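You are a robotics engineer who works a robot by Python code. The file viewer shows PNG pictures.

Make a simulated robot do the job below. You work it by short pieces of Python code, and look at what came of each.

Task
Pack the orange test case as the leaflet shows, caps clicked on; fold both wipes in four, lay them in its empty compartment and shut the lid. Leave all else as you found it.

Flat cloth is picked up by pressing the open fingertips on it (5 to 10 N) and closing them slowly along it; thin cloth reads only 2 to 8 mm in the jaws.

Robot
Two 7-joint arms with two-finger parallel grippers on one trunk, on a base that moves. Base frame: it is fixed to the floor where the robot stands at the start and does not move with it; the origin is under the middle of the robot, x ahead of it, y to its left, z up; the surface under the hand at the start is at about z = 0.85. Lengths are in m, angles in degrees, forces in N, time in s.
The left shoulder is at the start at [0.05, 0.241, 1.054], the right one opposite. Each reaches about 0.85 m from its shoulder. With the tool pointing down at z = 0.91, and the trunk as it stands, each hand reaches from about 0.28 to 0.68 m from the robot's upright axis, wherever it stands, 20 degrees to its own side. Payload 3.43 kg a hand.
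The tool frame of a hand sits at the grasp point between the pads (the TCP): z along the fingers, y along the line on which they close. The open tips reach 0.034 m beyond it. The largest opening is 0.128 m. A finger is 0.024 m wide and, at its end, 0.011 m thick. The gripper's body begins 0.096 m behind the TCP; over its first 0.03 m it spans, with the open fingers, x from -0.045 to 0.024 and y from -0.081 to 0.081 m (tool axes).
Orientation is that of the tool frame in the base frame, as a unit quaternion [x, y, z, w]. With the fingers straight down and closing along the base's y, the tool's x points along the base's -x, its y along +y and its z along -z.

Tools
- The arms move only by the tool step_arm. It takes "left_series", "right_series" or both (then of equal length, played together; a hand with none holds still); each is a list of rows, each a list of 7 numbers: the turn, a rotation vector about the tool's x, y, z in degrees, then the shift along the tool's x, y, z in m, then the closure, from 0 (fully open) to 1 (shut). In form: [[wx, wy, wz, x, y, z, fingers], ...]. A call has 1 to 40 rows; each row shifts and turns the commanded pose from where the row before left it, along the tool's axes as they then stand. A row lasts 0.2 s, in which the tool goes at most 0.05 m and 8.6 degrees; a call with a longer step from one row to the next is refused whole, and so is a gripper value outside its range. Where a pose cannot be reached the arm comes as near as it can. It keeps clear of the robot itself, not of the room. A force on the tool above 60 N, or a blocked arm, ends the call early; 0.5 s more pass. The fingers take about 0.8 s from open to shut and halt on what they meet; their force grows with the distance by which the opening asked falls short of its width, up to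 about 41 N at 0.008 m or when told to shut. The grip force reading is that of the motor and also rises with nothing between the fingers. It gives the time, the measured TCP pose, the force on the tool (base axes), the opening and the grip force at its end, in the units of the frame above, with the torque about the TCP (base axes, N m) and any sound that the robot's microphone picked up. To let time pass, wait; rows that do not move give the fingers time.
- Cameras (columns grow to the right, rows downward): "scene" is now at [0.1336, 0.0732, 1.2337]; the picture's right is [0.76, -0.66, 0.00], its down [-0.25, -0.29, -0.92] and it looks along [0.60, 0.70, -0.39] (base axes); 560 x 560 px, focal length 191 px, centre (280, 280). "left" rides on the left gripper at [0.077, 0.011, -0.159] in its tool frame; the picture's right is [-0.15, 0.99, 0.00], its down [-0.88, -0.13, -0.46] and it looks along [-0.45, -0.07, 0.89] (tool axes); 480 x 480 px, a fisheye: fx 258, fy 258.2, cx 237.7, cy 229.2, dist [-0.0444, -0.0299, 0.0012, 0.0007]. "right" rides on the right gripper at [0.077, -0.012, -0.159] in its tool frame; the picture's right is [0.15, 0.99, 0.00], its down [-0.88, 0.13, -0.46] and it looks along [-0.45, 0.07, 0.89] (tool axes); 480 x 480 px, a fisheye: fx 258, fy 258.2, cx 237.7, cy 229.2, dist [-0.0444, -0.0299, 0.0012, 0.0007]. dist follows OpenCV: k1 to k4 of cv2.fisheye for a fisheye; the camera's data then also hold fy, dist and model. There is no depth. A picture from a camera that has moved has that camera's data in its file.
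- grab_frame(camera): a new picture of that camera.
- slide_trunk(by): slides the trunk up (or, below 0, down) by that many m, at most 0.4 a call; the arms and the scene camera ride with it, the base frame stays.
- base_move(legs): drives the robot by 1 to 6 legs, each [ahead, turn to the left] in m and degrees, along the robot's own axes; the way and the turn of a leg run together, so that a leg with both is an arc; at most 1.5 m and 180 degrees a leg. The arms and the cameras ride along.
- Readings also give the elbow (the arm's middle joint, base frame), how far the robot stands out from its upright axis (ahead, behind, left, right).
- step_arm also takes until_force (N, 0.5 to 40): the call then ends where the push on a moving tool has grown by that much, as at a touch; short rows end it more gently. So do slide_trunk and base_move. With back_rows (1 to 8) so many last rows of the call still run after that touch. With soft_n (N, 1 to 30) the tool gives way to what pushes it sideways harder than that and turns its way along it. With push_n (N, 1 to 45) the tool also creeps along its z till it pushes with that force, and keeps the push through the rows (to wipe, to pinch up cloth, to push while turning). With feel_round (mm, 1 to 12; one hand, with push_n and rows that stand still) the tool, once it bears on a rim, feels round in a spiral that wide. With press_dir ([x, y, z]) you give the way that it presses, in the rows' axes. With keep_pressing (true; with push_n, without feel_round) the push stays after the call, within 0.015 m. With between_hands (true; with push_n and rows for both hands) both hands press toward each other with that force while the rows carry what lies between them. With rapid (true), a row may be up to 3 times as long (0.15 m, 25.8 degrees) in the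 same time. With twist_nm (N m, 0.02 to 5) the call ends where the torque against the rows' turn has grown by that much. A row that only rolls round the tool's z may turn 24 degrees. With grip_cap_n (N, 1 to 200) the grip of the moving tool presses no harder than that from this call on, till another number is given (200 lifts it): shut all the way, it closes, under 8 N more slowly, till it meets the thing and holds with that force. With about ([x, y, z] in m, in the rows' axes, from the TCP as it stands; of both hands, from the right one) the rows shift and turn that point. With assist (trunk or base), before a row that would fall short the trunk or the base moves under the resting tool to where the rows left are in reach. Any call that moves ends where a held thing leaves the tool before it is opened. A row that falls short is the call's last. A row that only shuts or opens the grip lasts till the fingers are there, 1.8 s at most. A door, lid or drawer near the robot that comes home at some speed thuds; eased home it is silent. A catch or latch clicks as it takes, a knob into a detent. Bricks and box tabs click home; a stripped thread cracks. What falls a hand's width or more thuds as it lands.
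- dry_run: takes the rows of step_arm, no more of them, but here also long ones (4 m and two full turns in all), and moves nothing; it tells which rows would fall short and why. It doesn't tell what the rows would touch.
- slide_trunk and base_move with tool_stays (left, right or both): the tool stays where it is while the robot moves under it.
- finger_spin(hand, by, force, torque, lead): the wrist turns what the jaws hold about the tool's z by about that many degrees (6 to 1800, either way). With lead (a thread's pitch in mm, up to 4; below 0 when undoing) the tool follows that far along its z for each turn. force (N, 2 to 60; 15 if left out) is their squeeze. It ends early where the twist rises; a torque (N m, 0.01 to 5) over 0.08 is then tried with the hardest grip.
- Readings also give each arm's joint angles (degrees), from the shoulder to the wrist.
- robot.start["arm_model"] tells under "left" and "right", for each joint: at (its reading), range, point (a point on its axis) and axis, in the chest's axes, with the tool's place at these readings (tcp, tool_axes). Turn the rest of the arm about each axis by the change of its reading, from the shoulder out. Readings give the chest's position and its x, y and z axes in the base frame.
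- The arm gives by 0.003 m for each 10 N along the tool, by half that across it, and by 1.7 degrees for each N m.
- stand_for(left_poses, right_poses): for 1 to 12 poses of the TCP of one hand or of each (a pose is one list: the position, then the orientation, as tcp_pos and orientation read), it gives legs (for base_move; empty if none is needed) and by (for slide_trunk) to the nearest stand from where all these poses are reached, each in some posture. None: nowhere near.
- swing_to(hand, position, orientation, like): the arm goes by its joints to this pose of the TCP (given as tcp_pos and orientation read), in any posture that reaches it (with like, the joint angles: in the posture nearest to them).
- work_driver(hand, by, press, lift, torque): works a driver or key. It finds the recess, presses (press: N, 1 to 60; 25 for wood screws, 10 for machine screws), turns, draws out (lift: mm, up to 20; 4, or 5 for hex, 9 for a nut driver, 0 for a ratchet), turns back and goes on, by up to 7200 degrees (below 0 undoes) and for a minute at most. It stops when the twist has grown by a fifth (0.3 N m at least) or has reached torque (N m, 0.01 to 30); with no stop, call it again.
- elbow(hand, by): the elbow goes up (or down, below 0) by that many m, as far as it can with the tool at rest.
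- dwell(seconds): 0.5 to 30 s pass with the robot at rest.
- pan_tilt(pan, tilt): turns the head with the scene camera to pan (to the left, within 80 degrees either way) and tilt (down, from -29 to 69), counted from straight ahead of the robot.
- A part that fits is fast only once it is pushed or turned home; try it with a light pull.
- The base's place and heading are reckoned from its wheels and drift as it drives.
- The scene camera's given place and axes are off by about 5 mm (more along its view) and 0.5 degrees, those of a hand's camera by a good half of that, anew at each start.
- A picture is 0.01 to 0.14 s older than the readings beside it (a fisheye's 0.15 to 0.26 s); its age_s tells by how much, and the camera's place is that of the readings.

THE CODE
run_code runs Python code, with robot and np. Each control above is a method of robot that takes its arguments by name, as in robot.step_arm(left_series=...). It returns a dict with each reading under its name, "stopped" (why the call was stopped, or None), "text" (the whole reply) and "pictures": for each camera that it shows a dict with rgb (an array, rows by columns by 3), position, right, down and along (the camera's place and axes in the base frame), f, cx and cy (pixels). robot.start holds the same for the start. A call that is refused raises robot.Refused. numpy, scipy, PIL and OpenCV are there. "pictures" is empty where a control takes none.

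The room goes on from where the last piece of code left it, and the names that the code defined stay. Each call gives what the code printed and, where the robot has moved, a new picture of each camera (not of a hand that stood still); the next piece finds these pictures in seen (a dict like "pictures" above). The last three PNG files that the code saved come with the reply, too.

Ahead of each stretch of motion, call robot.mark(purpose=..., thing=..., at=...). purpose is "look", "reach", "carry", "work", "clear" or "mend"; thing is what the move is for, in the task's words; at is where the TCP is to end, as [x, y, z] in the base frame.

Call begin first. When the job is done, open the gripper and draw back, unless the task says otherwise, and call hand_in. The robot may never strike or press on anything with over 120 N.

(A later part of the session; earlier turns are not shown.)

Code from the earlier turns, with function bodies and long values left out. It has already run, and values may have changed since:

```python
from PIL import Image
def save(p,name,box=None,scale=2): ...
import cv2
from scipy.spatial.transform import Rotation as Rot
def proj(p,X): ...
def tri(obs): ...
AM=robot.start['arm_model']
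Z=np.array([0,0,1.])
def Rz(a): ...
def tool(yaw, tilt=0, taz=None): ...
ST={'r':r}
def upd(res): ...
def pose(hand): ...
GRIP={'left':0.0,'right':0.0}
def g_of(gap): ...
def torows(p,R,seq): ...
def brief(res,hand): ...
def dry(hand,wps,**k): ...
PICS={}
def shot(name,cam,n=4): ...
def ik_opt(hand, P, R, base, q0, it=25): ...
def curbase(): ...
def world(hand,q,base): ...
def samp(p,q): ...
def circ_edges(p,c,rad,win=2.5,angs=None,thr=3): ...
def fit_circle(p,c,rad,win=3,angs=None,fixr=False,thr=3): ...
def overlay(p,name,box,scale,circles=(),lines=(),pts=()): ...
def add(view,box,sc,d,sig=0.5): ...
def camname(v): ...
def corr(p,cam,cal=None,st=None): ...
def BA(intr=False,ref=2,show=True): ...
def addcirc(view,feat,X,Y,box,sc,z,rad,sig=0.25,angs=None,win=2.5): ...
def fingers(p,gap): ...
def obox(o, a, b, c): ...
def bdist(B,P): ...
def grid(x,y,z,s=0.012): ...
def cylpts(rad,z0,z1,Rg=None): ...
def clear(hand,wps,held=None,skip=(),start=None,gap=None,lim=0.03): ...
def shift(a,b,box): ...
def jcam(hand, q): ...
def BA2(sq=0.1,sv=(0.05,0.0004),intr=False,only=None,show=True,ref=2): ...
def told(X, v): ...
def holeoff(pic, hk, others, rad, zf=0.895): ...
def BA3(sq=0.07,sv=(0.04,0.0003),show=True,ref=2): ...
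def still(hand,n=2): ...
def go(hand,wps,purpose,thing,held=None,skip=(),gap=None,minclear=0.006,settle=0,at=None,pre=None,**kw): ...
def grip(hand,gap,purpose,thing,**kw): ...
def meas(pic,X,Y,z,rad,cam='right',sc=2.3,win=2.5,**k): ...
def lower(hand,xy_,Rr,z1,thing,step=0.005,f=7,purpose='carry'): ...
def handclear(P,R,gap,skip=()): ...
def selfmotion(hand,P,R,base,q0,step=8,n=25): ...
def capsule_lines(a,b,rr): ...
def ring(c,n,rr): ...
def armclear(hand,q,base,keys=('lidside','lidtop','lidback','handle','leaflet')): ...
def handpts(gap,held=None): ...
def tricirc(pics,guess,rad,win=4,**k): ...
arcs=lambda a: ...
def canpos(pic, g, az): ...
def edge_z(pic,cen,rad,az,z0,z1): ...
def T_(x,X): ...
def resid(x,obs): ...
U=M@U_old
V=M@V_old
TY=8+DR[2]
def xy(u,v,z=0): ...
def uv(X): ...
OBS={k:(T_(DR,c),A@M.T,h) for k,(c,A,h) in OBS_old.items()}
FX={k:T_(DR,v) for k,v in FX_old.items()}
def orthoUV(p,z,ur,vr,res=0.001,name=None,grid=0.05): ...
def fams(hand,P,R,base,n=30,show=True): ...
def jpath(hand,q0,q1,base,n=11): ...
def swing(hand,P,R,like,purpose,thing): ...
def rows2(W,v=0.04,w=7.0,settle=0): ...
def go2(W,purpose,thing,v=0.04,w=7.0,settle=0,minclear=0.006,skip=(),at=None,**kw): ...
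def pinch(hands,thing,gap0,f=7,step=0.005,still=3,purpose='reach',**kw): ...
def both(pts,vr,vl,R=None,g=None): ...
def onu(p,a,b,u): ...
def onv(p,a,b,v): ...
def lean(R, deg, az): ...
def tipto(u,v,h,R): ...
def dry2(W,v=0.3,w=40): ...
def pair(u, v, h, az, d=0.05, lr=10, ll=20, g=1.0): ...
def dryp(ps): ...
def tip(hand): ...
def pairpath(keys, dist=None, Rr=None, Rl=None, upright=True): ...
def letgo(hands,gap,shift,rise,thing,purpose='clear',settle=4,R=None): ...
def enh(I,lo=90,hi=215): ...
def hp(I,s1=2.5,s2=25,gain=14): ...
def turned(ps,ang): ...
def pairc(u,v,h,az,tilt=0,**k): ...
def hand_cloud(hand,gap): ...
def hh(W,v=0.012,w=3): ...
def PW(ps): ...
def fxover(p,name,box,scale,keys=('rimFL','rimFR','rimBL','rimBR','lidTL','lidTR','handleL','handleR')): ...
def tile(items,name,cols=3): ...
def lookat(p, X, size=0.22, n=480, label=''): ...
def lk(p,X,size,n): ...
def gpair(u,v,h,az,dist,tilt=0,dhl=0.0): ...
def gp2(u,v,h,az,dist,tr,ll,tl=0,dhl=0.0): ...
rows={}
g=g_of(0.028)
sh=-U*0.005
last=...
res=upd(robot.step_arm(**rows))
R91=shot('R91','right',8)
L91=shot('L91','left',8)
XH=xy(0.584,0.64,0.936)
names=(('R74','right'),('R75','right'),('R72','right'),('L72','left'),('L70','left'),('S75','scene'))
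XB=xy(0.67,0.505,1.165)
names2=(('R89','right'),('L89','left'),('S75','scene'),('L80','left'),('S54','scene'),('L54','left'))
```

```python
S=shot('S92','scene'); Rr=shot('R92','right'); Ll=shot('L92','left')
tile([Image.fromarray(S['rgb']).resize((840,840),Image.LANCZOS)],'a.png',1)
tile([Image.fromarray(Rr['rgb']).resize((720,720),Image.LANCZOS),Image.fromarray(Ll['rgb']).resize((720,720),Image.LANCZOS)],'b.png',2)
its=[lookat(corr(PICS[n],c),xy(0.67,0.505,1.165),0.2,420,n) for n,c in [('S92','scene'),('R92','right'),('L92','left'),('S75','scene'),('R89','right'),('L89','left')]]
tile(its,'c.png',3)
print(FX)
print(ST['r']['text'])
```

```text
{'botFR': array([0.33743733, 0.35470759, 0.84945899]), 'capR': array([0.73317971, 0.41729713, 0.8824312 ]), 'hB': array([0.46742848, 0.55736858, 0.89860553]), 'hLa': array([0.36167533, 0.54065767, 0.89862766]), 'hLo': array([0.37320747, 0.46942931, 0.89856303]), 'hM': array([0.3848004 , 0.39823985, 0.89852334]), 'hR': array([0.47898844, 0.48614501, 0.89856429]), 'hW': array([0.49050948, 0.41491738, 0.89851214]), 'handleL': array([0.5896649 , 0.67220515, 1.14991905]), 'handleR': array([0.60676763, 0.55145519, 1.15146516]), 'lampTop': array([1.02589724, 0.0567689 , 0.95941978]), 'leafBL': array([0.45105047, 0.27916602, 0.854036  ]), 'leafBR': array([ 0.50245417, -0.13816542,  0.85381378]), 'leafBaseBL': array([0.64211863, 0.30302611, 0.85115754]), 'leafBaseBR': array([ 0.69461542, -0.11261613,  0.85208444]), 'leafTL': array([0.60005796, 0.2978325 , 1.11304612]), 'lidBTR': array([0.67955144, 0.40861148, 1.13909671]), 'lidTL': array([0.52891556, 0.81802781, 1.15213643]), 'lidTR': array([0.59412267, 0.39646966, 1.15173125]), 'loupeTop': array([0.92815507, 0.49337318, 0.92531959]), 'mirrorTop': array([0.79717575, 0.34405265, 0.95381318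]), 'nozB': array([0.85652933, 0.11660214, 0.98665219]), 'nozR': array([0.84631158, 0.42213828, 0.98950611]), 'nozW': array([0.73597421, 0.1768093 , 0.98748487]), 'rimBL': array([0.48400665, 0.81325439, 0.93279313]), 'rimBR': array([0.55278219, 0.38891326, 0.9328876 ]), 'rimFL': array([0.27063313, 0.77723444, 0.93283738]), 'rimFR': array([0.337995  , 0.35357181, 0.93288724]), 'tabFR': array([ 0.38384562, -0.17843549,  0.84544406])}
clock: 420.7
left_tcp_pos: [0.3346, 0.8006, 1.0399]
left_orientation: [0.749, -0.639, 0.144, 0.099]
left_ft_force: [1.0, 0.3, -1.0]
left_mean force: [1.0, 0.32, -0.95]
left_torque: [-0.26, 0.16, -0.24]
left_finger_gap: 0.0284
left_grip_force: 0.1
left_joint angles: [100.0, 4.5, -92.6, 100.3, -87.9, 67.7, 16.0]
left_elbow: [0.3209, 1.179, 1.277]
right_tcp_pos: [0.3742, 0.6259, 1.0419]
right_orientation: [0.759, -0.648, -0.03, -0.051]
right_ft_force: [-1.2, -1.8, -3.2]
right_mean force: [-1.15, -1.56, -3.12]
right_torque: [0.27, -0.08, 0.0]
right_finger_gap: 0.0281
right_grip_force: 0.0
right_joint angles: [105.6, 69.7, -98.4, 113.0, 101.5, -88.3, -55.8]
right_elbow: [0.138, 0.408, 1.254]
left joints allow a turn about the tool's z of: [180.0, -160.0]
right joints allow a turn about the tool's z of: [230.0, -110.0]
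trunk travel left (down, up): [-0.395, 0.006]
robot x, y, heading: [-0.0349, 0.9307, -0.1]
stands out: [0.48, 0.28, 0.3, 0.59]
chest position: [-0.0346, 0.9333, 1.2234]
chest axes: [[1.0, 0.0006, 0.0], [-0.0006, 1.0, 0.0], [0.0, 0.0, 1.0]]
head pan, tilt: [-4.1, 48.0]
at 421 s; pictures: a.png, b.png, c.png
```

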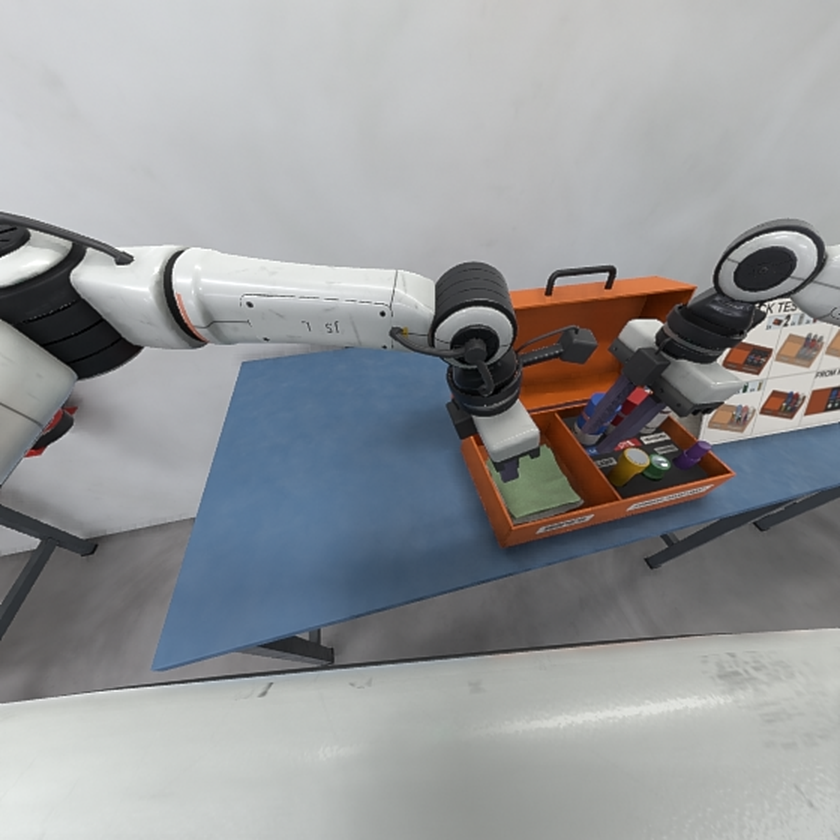

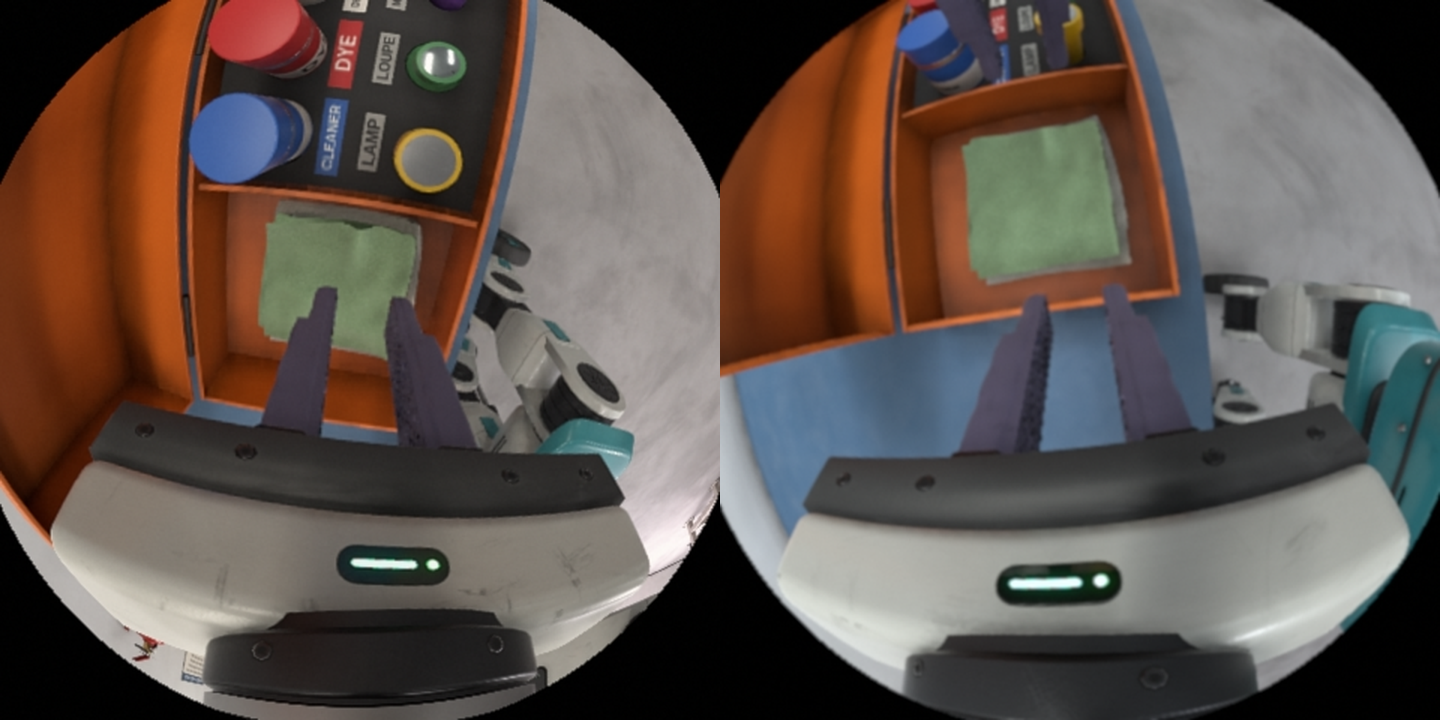

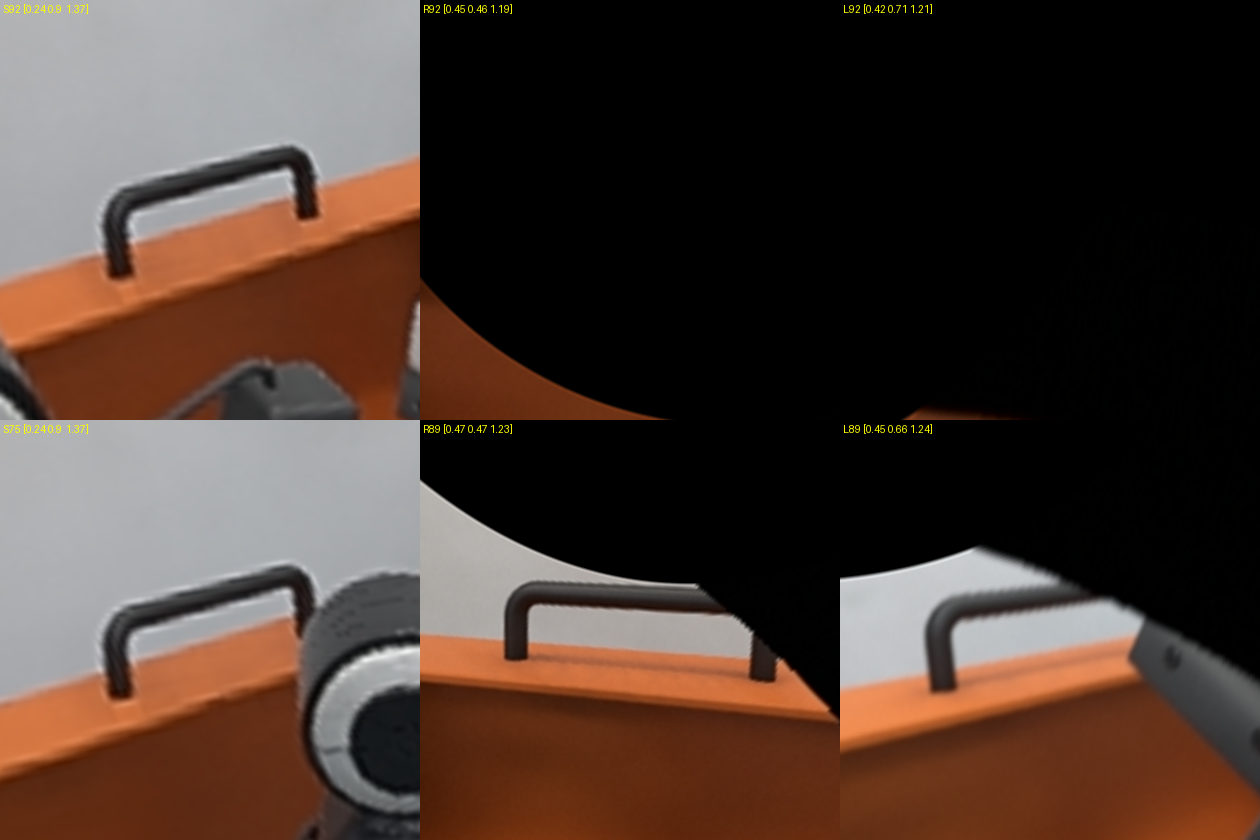

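```python
cams={'S':'scene','R':'right','L':'left'}
def P_(n): return corr(PICS[n],cams[n[0]])
Xh=xy(0.67,0.505,1.165)
f2={n:lk(P_(n),Xh,0.2,420) for n in ['S92','S75','R89','L89']}
def show(nm,obs):
    X,e=tri(obs); print(nm,uv(X).round(4),e); return X
lf=show('left foot',[f2['S92'](120,274),f2['S75'](120,694-420),f2['R89'](516-420,657-420),f2['L89'](943-840,689-420)])
rf=show('right foot',[f2['S92'](308,215),f2['R89'](762-420,679-420)])
Xg=xy(0.584,0.64,0.936)
f3={n:lk(P_(n),Xg,0.12,420) for n in ['R74','R75','R72','L72','L70']}
a=show('hinge right end',[f3['R74'](317,280),f3['R75'](307,289),f3['R72'](313,247),f3['L72'](335,199),f3['L70'](335,197)])
b=show('hinge left end',[f3['R75'](173,149),f3['R72'](164,180),f3['L72'](125,199),f3['L70'](124,198)])
for k in ['handleL','handleR','lidTL','lidTR','lidBTR','rimBL','rimBR','rimFL','rimFR']: print(k,uv(FX[k]).round(4))
# look for pictures that saw the handle from the side
cand=[]
for n in PICS:
    if n[0] in 'RL':
        p=P_(n); q=proj(p,Xh); 
        if np.hypot(q[0]-238,q[1]-229)<225: cand.append((n,uv(p['position']).round(2).tolist(),q.round(0).tolist()))
print(cand)
```

```text
left foot [0.6668 0.5626 1.1483] [[0.0, 0.1], [0.0, 0.2], [-0.3, -0.1], [-0.4, 0.5]]
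right foot [0.6633 0.443  1.1483] [[-0.1, 0.3], [-0.8, 0.2]]
hinge right end [0.5881 0.6033 0.9359] [[-0.2, -0.1], [0.5, 0.4], [-0.0, -0.4], [-0.1, 0.2], [-0.2, -0.1]]
hinge left end [0.5882 0.6644 0.9369] [[0.4, 0.5], [-0.8, -0.3], [0.4, 0.0], [0.0, -0.1]]
handleL [0.6637 0.5619 1.1499]
handleR [0.6594 0.44   1.1515]
lidTL [0.6295 0.7161 1.1521]
lidTR [0.6198 0.2896 1.1517]
lidBTR [0.706  0.2866 1.1391]
rimBL [0.5844 0.7193 0.9328]
rimBR [0.5777 0.2894 0.9329]
rimFL [0.3681 0.7212 0.9328]
rimFR [0.3601 0.2923 0.9329]
[('R4', [0.37, 0.32, 1.34], [340.0, 329.0]), ('R38', [0.31, 0.3, 1.11], [349.0, 364.0]), ('R39', [0.31, 0.3, 1.07], [345.0, 382.0]), ('R40', [0.31, 0.3, 1.08], [345.0, 378.0]), ('R41', [0.31, 0.3, 1.07], [345.0, 384.0]), ('R52', [0.38, 0.31, 1.35], [33.0, 291.0]), ('R53', [0.4, 0.65, 1.35], [89.0, 323.0]), ('R54', [0.4, 0.65, 1.35], [89.0, 323.0]), ('L80', [0.62, 1.21, 1.26], [72.0, 193.0])]
at 421 s; pictures: none, as the robot has not moved
```

```python
lb=show('left bend',[f2['S92'](122,200),f2['S75'](122,620-420),f2['R89'](521-420,598-420),f2['L89'](944-840,612-420)])
CA=TY-0.9   # case heading
Uc=Rz(CA)@np.array([1.,0,0]); Vc=Rz(CA)@np.array([0,1.,0])
HG=xy(0.585,0.503,0.935); BAR=xy(0.671,0.503,1.181)
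def arc(th,BAR=None,HG_=None):
    B=globals()['BAR'] if BAR is None else BAR; H=HG if HG_ is None else HG_
    return H+Rot.from_rotvec(-Vc*np.radians(th)).as_matrix()@(B-H)
print(uv(arc(100.5)).round(4))
def Rl(t,side=0): return lean(tool(CA+90,t,CA),side,CA-90)
base=curbase(); q0=np.array(ST['r']['right_joint angles'],float)
print(AM['right']['range'])
for side in (0,10,20):
  for th,ts in [(0,(0,8,15,22)),(25,(0,10,20)),(50,(0,10,20)),(75,(0,10,20)),(100.5,(0,10,20,30))]:
    for t in ts:
        R=Rl(t,side); P=arc(th)-0.018*R[:,2]
        r=ik_opt('right',P,R,base,q0)
        print(side,th,t,None if r is None else (round(r[0],1),r[1].round(0).tolist(),uv(r[2]).round(2).tolist()))
```

```text
left bend [0.6697 0.5584 1.1807] [[-0.2, 0.6], [-0.2, 0.6], [-2.4, 0.8], [-0.1, -0.3]]
[0.3275 0.5084 0.9747]
[[-66.0, 170.0], [-23.0, 147.0], [-147.0, 147.0], [2.0, 144.0], [-164.0, 164.0], [-115.0, 115.0], [-172.0, 172.0]]
0 0 0 None
0 0 8 (np.float64(18.6), [117.0, 21.0, -116.0, 29.0, 116.0, -96.0, -93.0], [0.35, 0.54, 1.35])
0 0 15 (np.float64(26.8), [119.0, 32.0, -110.0, 49.0, 110.0, -88.0, -84.0], [0.31, 0.49, 1.35])
0 0 22 (np.float64(33.0), [119.0, 40.0, -105.0, 63.0, 103.0, -82.0, -77.0], [0.29, 0.46, 1.34])
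0 25 0 (np.float64(15.3), [132.0, 37.0, -124.0, 64.0, 121.0, -100.0, -80.0], [0.27, 0.48, 1.39])
0 25 10 (np.float64(21.6), [133.0, 47.0, -116.0, 78.0, 113.0, -93.0, -73.0], [0.23, 0.44, 1.37])
0 25 20 (np.float64(27.1), [131.0, 57.0, -109.0, 90.0, 104.0, -88.0, -67.0], [0.2, 0.41, 1.34])
0 50 0 (np.float64(14.9), [141.0, 59.0, -122.0, 97.0, 116.0, -100.0, -66.0], [0.17, 0.41, 1.35])
0 50 10 (np.float64(18.1), [139.0, 68.0, -115.0, 106.0, 108.0, -97.0, -62.0], [0.15, 0.39, 1.32])
0 50 20 (np.float64(21.1), [133.0, 76.0, -104.0, 115.0, 101.0, -94.0, -60.0], [0.12, 0.38, 1.28])
0 75 0 (np.float64(13.5), [135.0, 79.0, -117.0, 120.0, 106.0, -101.0, -59.0], [0.11, 0.38, 1.27])
0 75 10 (np.float64(15.9), [121.0, 88.0, -98.0, 128.0, 100.0, -99.0, -58.0], [0.07, 0.37, 1.24])
0 75 20 (np.float64(8.6), [42.0, 108.0, -26.0, 135.0, 103.0, -75.0, -63.0], [0.0, 0.4, 1.3])
0 100.5 0 (np.float64(12.0), [3.0, 107.0, -10.0, 132.0, 98.0, -74.0, -60.0], [0.07, 0.39, 1.31])
0 100.5 10 (np.float64(4.9), [43.0, 105.0, -49.0, 139.0, 89.0, -70.0, -60.0], [0.01, 0.39, 1.28])
0 100.5 20 None
0 100.5 30 None
10 0 0 None
10 0 8 None
10 0 15 (np.float64(25.4), [117.0, 33.0, -108.0, 42.0, 118.0, -90.0, -89.0], [0.32, 0.49, 1.34])
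10 0 22 (np.float64(33.2), [117.0, 41.0, -104.0, 57.0, 111.0, -82.0, -81.0], [0.29, 0.46, 1.33])
10 25 0 (np.float64(13.7), [129.0, 40.0, -121.0, 58.0, 127.0, -101.0, -84.0], [0.27, 0.46, 1.37])
10 25 10 (np.float64(22.1), [131.0, 50.0, -115.0, 73.0, 120.0, -93.0, -77.0], [0.23, 0.43, 1.36])
10 25 20 (np.float64(28.3), [128.0, 59.0, -106.0, 85.0, 111.0, -87.0, -71.0], [0.2, 0.4, 1.33])
10 50 0 (np.float64(15.0), [138.0, 63.0, -120.0, 92.0, 121.0, -100.0, -71.0], [0.17, 0.4, 1.33])
10 50 10 (np.float64(19.2), [136.0, 71.0, -112.0, 102.0, 114.0, -96.0, -67.0], [0.14, 0.38, 1.3])
10 50 20 (np.float64(23.3), [129.0, 80.0, -99.0, 111.0, 107.0, -92.0, -64.0], [0.11, 0.37, 1.27])
10 75 0 (np.float64(14.5), [130.0, 83.0, -112.0, 115.0, 111.0, -100.0, -65.0], [0.09, 0.37, 1.25])
10 75 10 (np.float64(21.4), [23.0, 108.0, -11.0, 123.0, 116.0, -79.0, -71.0], [0.03, 0.39, 1.31])
10 75 20 (np.float64(14.2), [57.0, 107.0, -42.0, 130.0, 110.0, -74.0, -70.0], [-0.01, 0.4, 1.28])
10 100.5 0 (np.float64(18.1), [17.0, 105.0, -25.0, 126.0, 107.0, -73.0, -72.0], [0.05, 0.39, 1.3])
10 100.5 10 (np.float64(11.4), [58.0, 107.0, -64.0, 133.0, 100.0, -68.0, -72.0], [-0.01, 0.39, 1.27])
10 100.5 20 (np.float64(5.7), [78.0, 114.0, -84.0, 138.0, 94.0, -61.0, -74.0], [-0.05, 0.41, 1.25])
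10 100.5 30 (np.float64(1.4), [75.0, 123.0, -89.0, 143.0, 90.0, -45.0, -79.0], [-0.09, 0.44, 1.26])
20 0 0 None
20 0 8 None
20 0 15 (np.float64(22.2), [114.0, 32.0, -105.0, 33.0, 124.0, -93.0, -93.0], [0.32, 0.49, 1.33])
20 0 22 (np.float64(32.0), [114.0, 42.0, -100.0, 51.0, 119.0, -83.0, -85.0], [0.29, 0.45, 1.32])
20 25 0 (np.float64(12.0), [126.0, 41.0, -121.0, 51.0, 134.0, -103.0, -89.0], [0.27, 0.46, 1.36])
20 25 10 (np.float64(21.5), [128.0, 52.0, -113.0, 67.0, 127.0, -94.0, -81.0], [0.23, 0.42, 1.34])
20 25 20 (np.float64(29.2), [125.0, 62.0, -104.0, 81.0, 118.0, -86.0, -74.0], [0.19, 0.4, 1.31])
20 50 0 (np.float64(15.0), [135.0, 66.0, -118.0, 87.0, 127.0, -100.0, -76.0], [0.16, 0.39, 1.32])
20 50 10 (np.float64(20.3), [133.0, 74.0, -110.0, 97.0, 120.0, -95.0, -71.0], [0.13, 0.38, 1.29])
20 50 20 (np.float64(25.5), [123.0, 83.0, -95.0, 106.0, 114.0, -90.0, -67.0], [0.1, 0.37, 1.25])
20 75 0 (np.float64(15.6), [123.0, 86.0, -106.0, 109.0, 117.0, -99.0, -71.0], [0.08, 0.37, 1.24])
20 75 10 (np.float64(27.2), [32.0, 105.0, -23.0, 117.0, 124.0, -79.0, -79.0], [0.03, 0.39, 1.3])
20 75 20 (np.float64(20.1), [69.0, 107.0, -56.0, 124.0, 118.0, -74.0, -77.0], [-0.01, 0.4, 1.26])
20 100.5 0 (np.float64(24.9), [29.0, 103.0, -38.0, 119.0, 116.0, -73.0, -83.0], [0.04, 0.38, 1.28])
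20 100.5 10 (np.float64(18.6), [67.0, 107.0, -75.0, 125.0, 110.0, -68.0, -83.0], [-0.01, 0.4, 1.26])
20 100.5 20 (np.float64(13.0), [75.0, 115.0, -85.0, 131.0, 108.0, -58.0, -87.0], [-0.06, 0.42, 1.25])
20 100.5 30 (np.float64(8.6), [75.0, 123.0, -91.0, 135.0, 108.0, -45.0, -93.0], [-0.09, 0.44, 1.26])
at 421 s; pictures: none, as the robot has not moved
```

```python
BAR=xy(0.670,0.503,1.181)
def tiltof(th,t0=17,t1=4): return t0+(t1-t0)*th/100.5
def lidpose(th,side=8,d=0.017,**k):
    R=Rl(tiltof(th,**k),side); return arc(th)-(0.034-d)*R[:,2],R
for side in (0,8,15):
    P0,R0=lidpose(0,side)
    pre=P0-0.045*R0[:,2]
    pR,RR=pose('right')
    seq=[(xy(0.47,0.54,1.14),Rl(10,side/2),0.75),(xy(0.55,0.52,1.225),R0,0.75),(pre,R0,0.75),(P0,R0,0.75)]+[(*lidpose(th,side),0.9) for th in np.linspace(0,100.5,21)[1:]]
    Pe,Re=lidpose(100.5,side); seq+=[(Pe-0.06*Re[:,2],Re,0.75)]
    d=robot.dry_run(right_series=torows(pR,RR,seq)); print(side,d['text'])
P0,R0=lidpose(0,8); pre=P0-0.045*R0[:,2]
print(uv(P0).round(4),uv(pre).round(4))
pL,RL=pose('left')
W={'right':[(xy(0.475,0.54,1.14),Rl(10,4),g_of(0.03)),(xy(0.555,0.52,1.225),R0,g_of(0.034)),(pre,R0,g_of(0.036))],
   'left':[(xy(0.43,0.80,1.05),RL,0.6),(xy(0.41,0.95,1.06),RL,0.0)]}
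for h in W: clear(h,W[h])
print(hh(W))
rows,seqs=rows2(W); print(len(rows['right']),robot.dry_run(left_series=rows['left'],right_series=rows['right'])['text'])
```

```text
0 every row is in reach
8 every row is in reach
15 every row is in reach
[0.665  0.5008 1.1971] [0.6517 0.495  1.2397]
clear: {'handle': (0.026, 'finger', [0.633, 0.5, 1.239])}
clear: {}
(np.float64(0.094), 0, 28)
10 every row is in reach
at 421 s; pictures: scene
```

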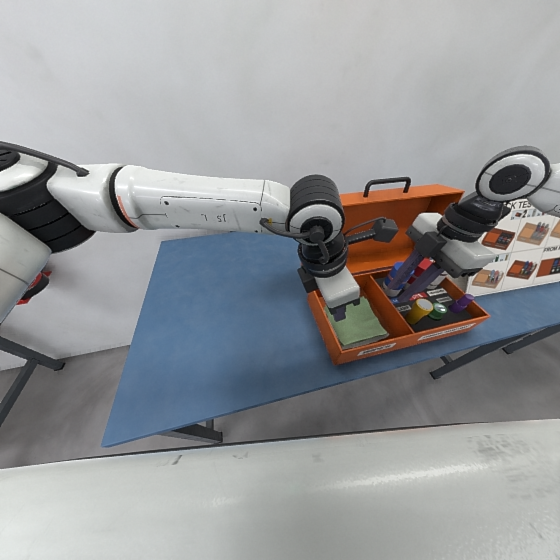

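```python
c,Rl_,hs=OBS['leaflet']
best=[]
for n in PICS:
    try:
        p=P_(n)
    except Exception as e: continue
    cs=np.array([c+Rl_@np.array([a*hs[0],b*hs[1],0]) for a in(-1,1) for b in (-1,1)]) if False else np.array([c+a*hs[0]*Rl_[:,0]+b*hs[1]*Rl_[:,1] for a in(-1,1) for b in (-1,1)])
    q=proj(p,cs); H,Wd=p['rgb'].shape[:2]
    if np.all(q>0) and np.all(q<Wd): best.append((round(float(np.linalg.norm(q[0]-q[3])),0),n))
print(sorted(best,reverse=True)[:12]); print(Rl_)
import os; print([f for f in os.listdir('.') if f.endswith('.png')])
```

```text
[(104.0, 'L80')]
[[ 0.1285635  -0.99170128  0.        ]
 [ 0.49947146  0.06475115  0.86390714]
 [-0.85673782 -0.11106693  0.50365112]]
['o3.png', 'l54.png', 's0.png', 'r.png', 'l55.png', 'a.png', 'g.png', 'r55.png', 'h1.png', 'c.png', 's.png', 'r54.png', 's2.png', 'h2.png', 'o1.png', 'l.png', 's54.png', 'o2.png', 'g2.png', 'g1.png', 'o.png', 'b.png']
at 421 s; pictures: none, as the robot has not moved
```

```python
ex=Rl_[:,0]; ey=Rl_[:,1]
print(ex,ey)
ex2=Rl_[0]; ey2=Rl_[1]
def rect(p,ex,ey,n=900):
    A,B=np.meshgrid(np.linspace(-hs[0],hs[0],n),np.linspace(hs[1],-hs[1],int(n*hs[1]/hs[0]))); W=c+A[...,None]*ex+B[...,None]*ey
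    q=proj(p,W).astype(np.float32); return Image.fromarray(cv2.remap(p['rgb'],q[...,0],q[...,1],cv2.INTER_CUBIC))
rect(P_('S92'),ex2,ey2).save('a.png')
its=[Image.fromarray(PICS[n]['rgb']).resize((560,560)) for n in ['R3','R4','S4','S5','S8','S21']]
tile(its,'b.png',3)
```

```text
[ 0.1285635   0.49947146 -0.85673782] [-0.99170128  0.06475115 -0.11106693]
at 421 s; pictures: a.png, b.png
```

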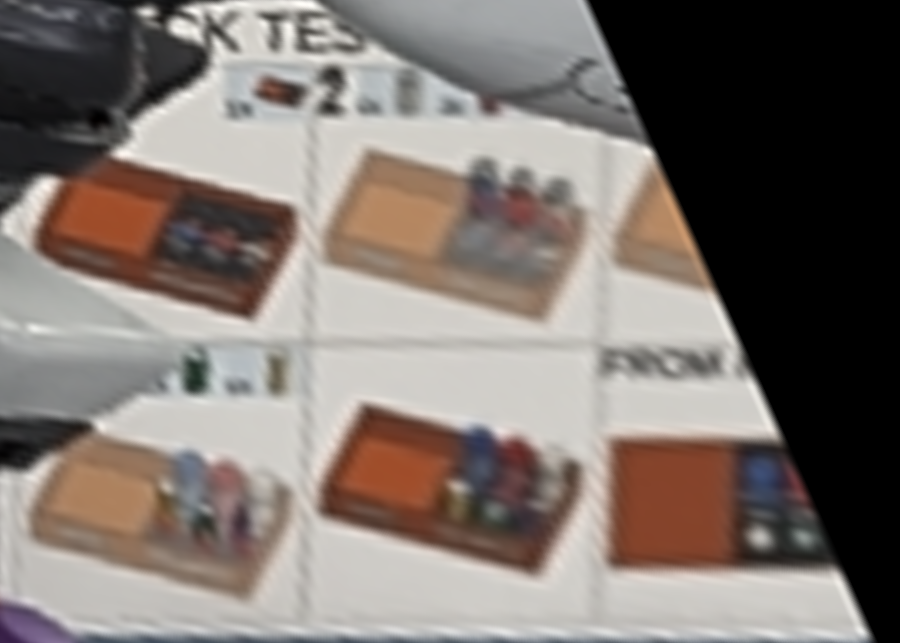

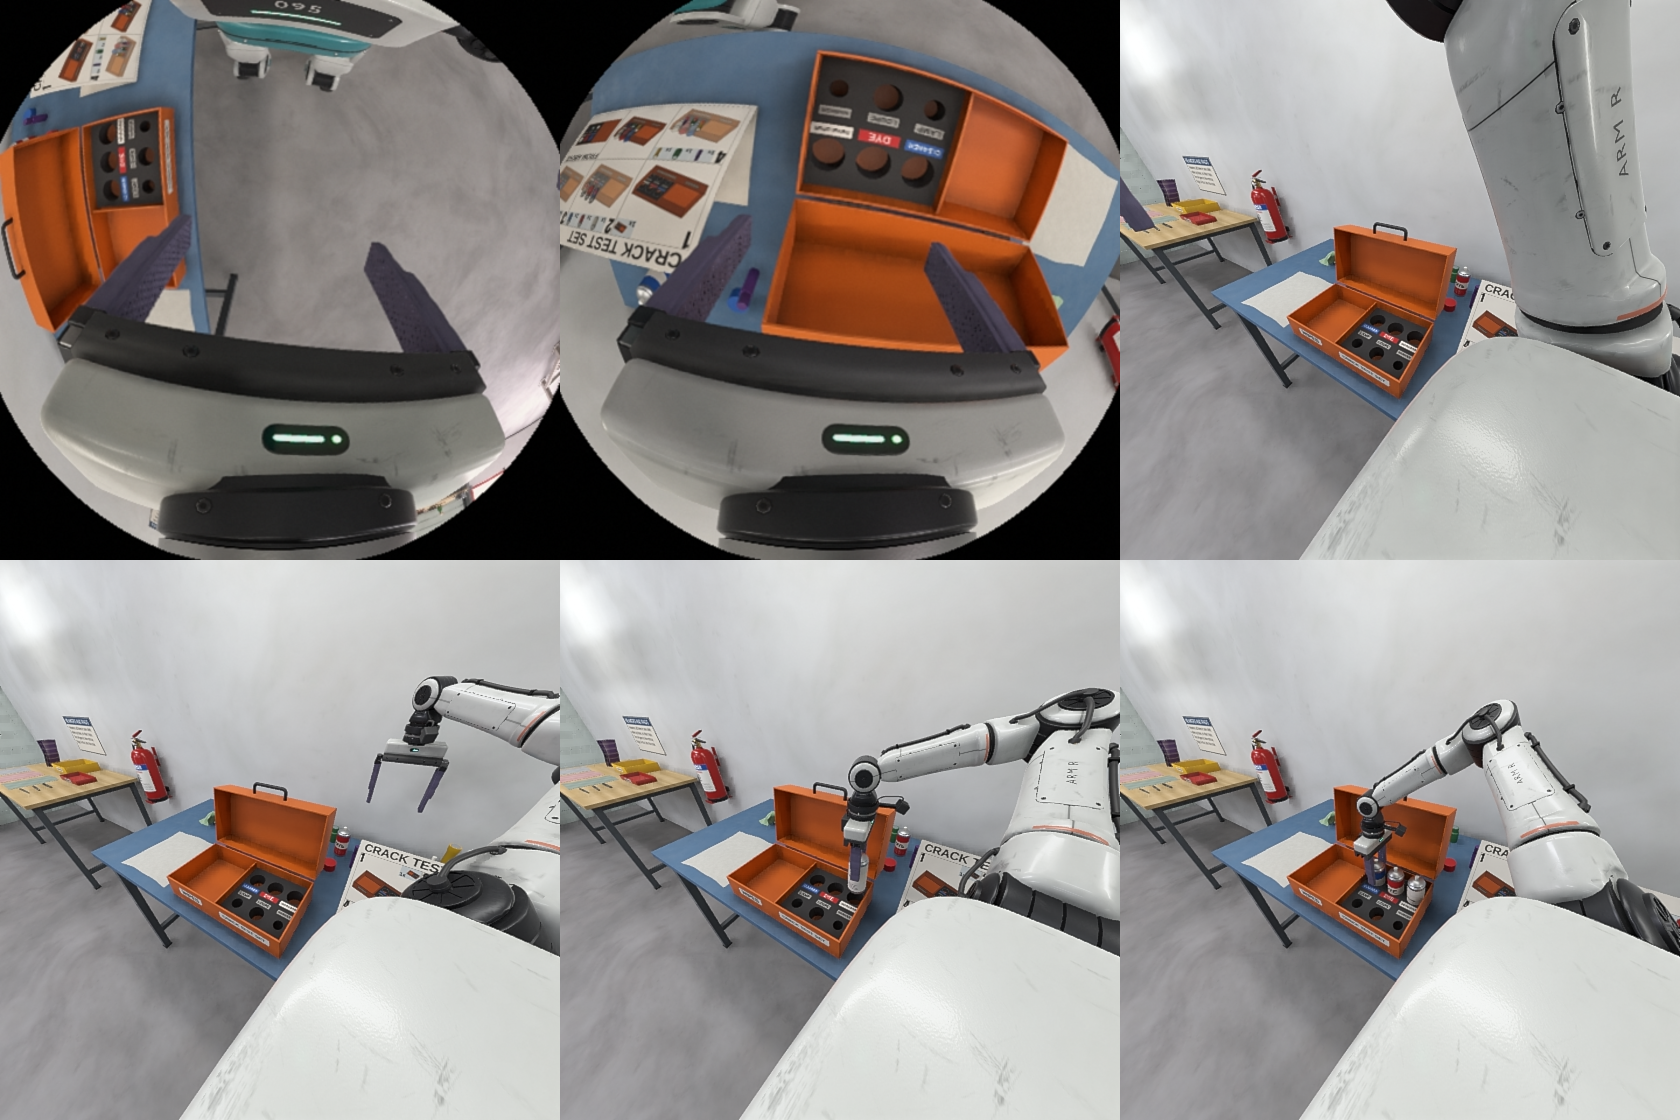

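```python
SIDE=6
P0,R0=lidpose(0,SIDE); pre=P0-0.042*R0[:,2]
pL,RL=pose('left')
W={'right':[(xy(0.475,0.54,1.14),Rl(10,3),g_of(0.03)),(xy(0.555,0.52,1.228),R0,g_of(0.032)),(pre,R0,g_of(0.032))],
   'left':[(xy(0.43,0.80,1.05),RL,0.55),(xy(0.41,0.95,1.06),RL,0.0)]}
print(hh(W))
res=go2(W,'reach',"handle of the case's lid",settle=4)
if res is not None:
    S=shot('S93','scene'); Rr=shot('R93','right'); Ll=shot('L93','left')
    p=P_('R93')
    overlay(p,'a.png',(0,0,480,480),2,lines=[(BAR-0.055*Vc,BAR+0.055*Vc),(FX['lidTL'],FX['lidTR'])],pts=[lf,rf])
    tile([lookat(P_(n),BAR,0.2,600,n) for n in ['S93','R93']],'b.png',2)
```

```text
(np.float64(0.094), 0, 29)
clear: {'handle': (0.023, 'finger', [0.653, 0.497, 1.237])}
clear: {}
right t 423.6 pos [0.5899, 0.6077, 1.2373] uv [0.6527 0.4983 1.2373] F [0.3, 0.7, -2.3] T [-0.16, -0.07, -0.05] gap 0.031 gf 0.1 
   q [115.0, 35.1, -89.9, 47.3, 99.7, -97.1, -83.8] el [0.256, 0.531, 1.336] chest [-0.0346, 0.9333, 1.2241] stopped None
   >> left joints allow a turn about the tool's z of: [180.0, -160.0]
   >> right joints allow a turn about the tool's z of: [260.0, -80.0]
   err mm [-0.2  0.9  0.2]
left t 423.6 pos [0.2717, 1.0097, 1.0596] uv [0.4099 0.9499 1.0596] F [1.3, 1.0, 0.1] T [-0.28, 0.09, -0.3] gap 0.1278 gf 0.0 
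   q [102.9, 47.1, -89.2, 137.7, -82.1, 71.1, 10.6] el [0.235, 1.388, 1.275] chest [-0.0346, 0.9333, 1.2241] stopped None
   >> left joints allow a turn about the tool's z of: [180.0, -160.0]
   >> right joints allow a turn about the tool's z of: [260.0, -80.0]
   err mm [-0.1 -0.1 -0.4]
at 424 s; pictures: scene, right, left, a.png, b.png
```

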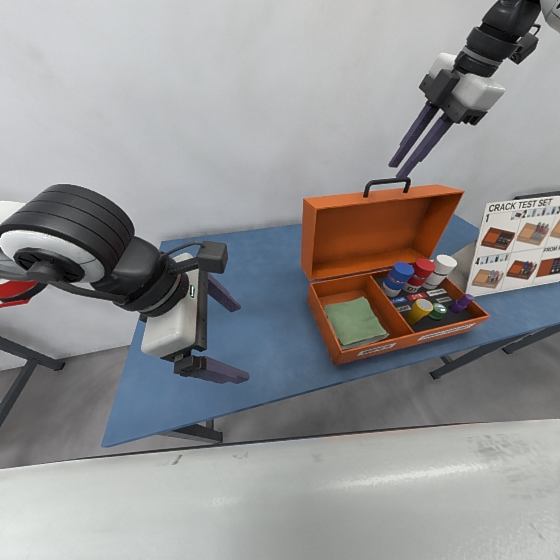

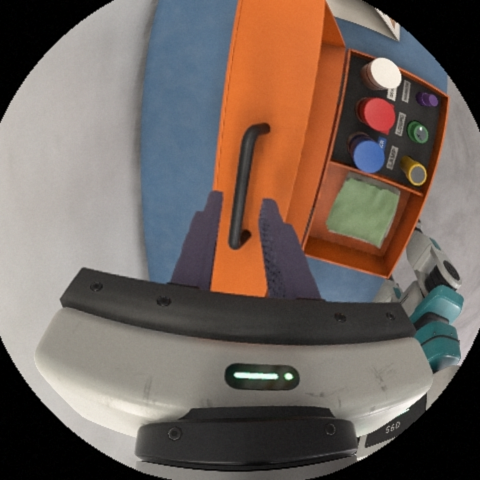

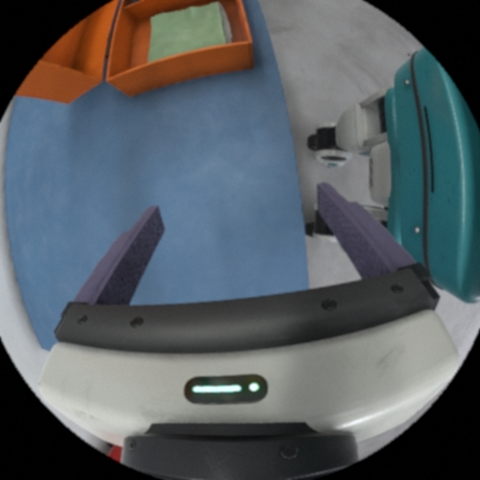

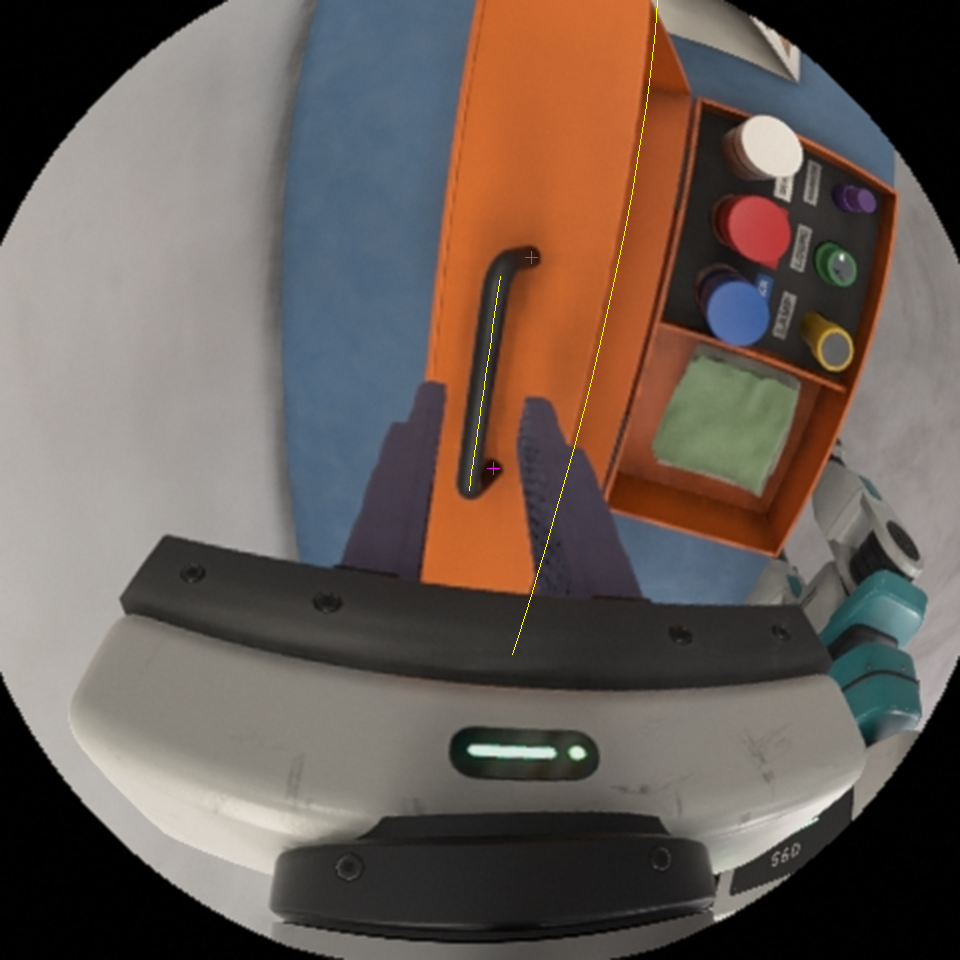

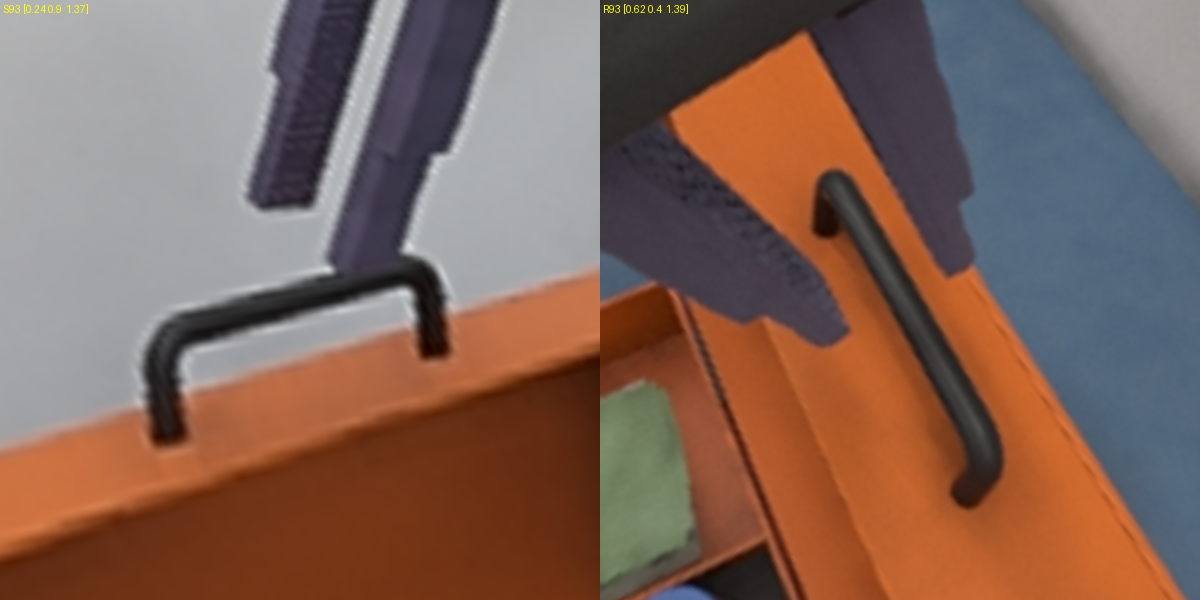

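```python
BAR=xy(0.6707,0.503,1.181)
# lid as a box that turns about the hinge
def lidbox(th):
    M=Rot.from_rotvec(-Vc*np.radians(th)).as_matrix(); a=np.radians(100.5)
    el=M@(-np.cos(a)*Uc+np.sin(a)*Z); ed=M@(np.sin(a)*Uc+np.cos(a)*-Z*-1*1)
    ed=np.cross(Vc,el); ed*=np.sign(ed@(M@Uc))
    L=(lf/2+rf/2-HG)@(-np.cos(a)*Uc+np.sin(a)*Z)
    return (HG+el*L/2+ed*0.043,np.array([el,ed,Vc]),np.array([L/2,0.045,0.216])),L
print(lidbox(0)[1], uv(lidbox(0)[0][0]).round(3), uv(lidbox(100.5)[0][0]).round(3))
for th,gap in [(0,0.031),(0,0.01),(20,0.01),(50,0.01),(80,0.01),(100.5,0.01),(100.5,0.018),(100.5,0.024)]:
    P,R=lidpose(th,SIDE); B=lidbox(th)[0]
    print(th,gap,{k:round(float(bdist(B,P+v@R.T).min()),4) for k,v in handpts(gap).items()})
# side view of the fingers from the scene camera, to scale
pR,RR=pose('right'); p=P_('R93')
lines=[]
for s in (-1,1):
    for t in (0.011,0.018,0.025):
        lines.append((pR+RR@np.array([0.012,s*(0.0155+t),0.034]),pR+RR@np.array([0.012,s*(0.0155+t),-0.05])))
overlay(p,'a.png',(140,160,340,320),5,lines=lines,pts=[pR+RR@np.array([0.012,s*0.0155,z]) for s in(-1,1) for z in (0.034,0.004,-0.02,-0.04)])
```

```text
0.22427907851517845 [0.648 0.502 1.037] [0.473 0.505 0.978]
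0 0.031 {'finger': 0.0048, 'body': 0.1205, 'cam': 0.1641, 'wrist': 0.1762}
0 0.01 {'finger': 0.0096, 'body': 0.1205, 'cam': 0.1641, 'wrist': 0.1762}
20 0.01 {'finger': 0.0138, 'body': 0.1396, 'cam': 0.1818, 'wrist': 0.1942}
50 0.01 {'finger': 0.0097, 'body': 0.1154, 'cam': 0.1585, 'wrist': 0.1724}
80 0.01 {'finger': 0.0108, 'body': 0.082, 'cam': 0.124, 'wrist': 0.1381}
100.5 0.01 {'finger': 0.0125, 'body': 0.0638, 'cam': 0.1046, 'wrist': 0.1182}
100.5 0.018 {'finger': 0.0085, 'body': 0.0638, 'cam': 0.1046, 'wrist': 0.1182}
100.5 0.024 {'finger': 0.0055, 'body': 0.0638, 'cam': 0.1046, 'wrist': 0.1182}
at 424 s; pictures: a.png
```

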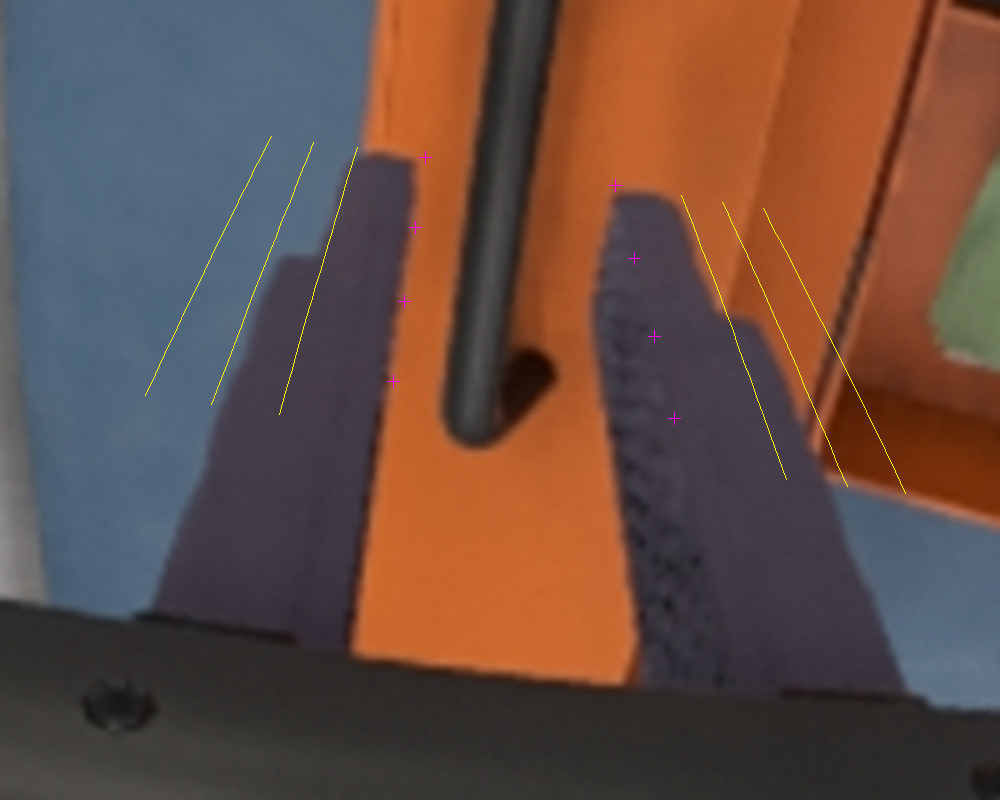

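```python
BAR=xy(0.6703,0.503,1.181)
P0,R0=lidpose(0,SIDE)
res=go('right',[(P0,R0,g_of(0.024))],'reach',"handle of the case's lid",skip=('handle','lidtop'),v=0.015,settle=1)
if res is not None and res['stopped'] is None and np.linalg.norm(np.array(res['right_ft_force'])-[0.3,0.7,-2.3])<6:
    res=grip('right',None,'reach',"handle of the case's lid",grip_cap_n=16)
    Rr=shot('R94','right'); S=shot('S94','scene')
    tile([lookat(P_(n),BAR,0.16,600,n) for n in ['S94','R94']],'b.png',2)
```

```text
clear: {}
right t 424.8 pos [0.6017, 0.6129, 1.197] uv [0.6652 0.5014 1.197 ] F [0.0, 0.5, 0.2] T [-0.3, 0.24, -0.03] gap 0.0238 gf 0.0 
   q [110.4, 36.3, -89.2, 50.3, 98.7, -92.7, -82.5] el [0.261, 0.525, 1.316] chest [-0.0346, 0.9334, 1.2241] stopped None
   >> right joints allow a turn about the tool's z of: [260.0, -90.0]
   err mm [-0.1 -0.  -0.2] deg [ 0.04 -0.14 -0.01]
right t 426.2 pos [0.6017, 0.613, 1.1969] uv [0.6652 0.5015 1.1969] F [0.2, 0.8, 0.5] T [-0.42, 0.19, 0.15] gap 0.0122 gf 13.6 
   q [110.4, 36.3, -89.2, 50.3, 98.7, -92.7, -82.9] el [0.261, 0.525, 1.316] chest [-0.0346, 0.9333, 1.2241] stopped None
   >> right joints allow a turn about the tool's z of: [260.0, -90.0]
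at 426 s; pictures: scene, right, b.png
```

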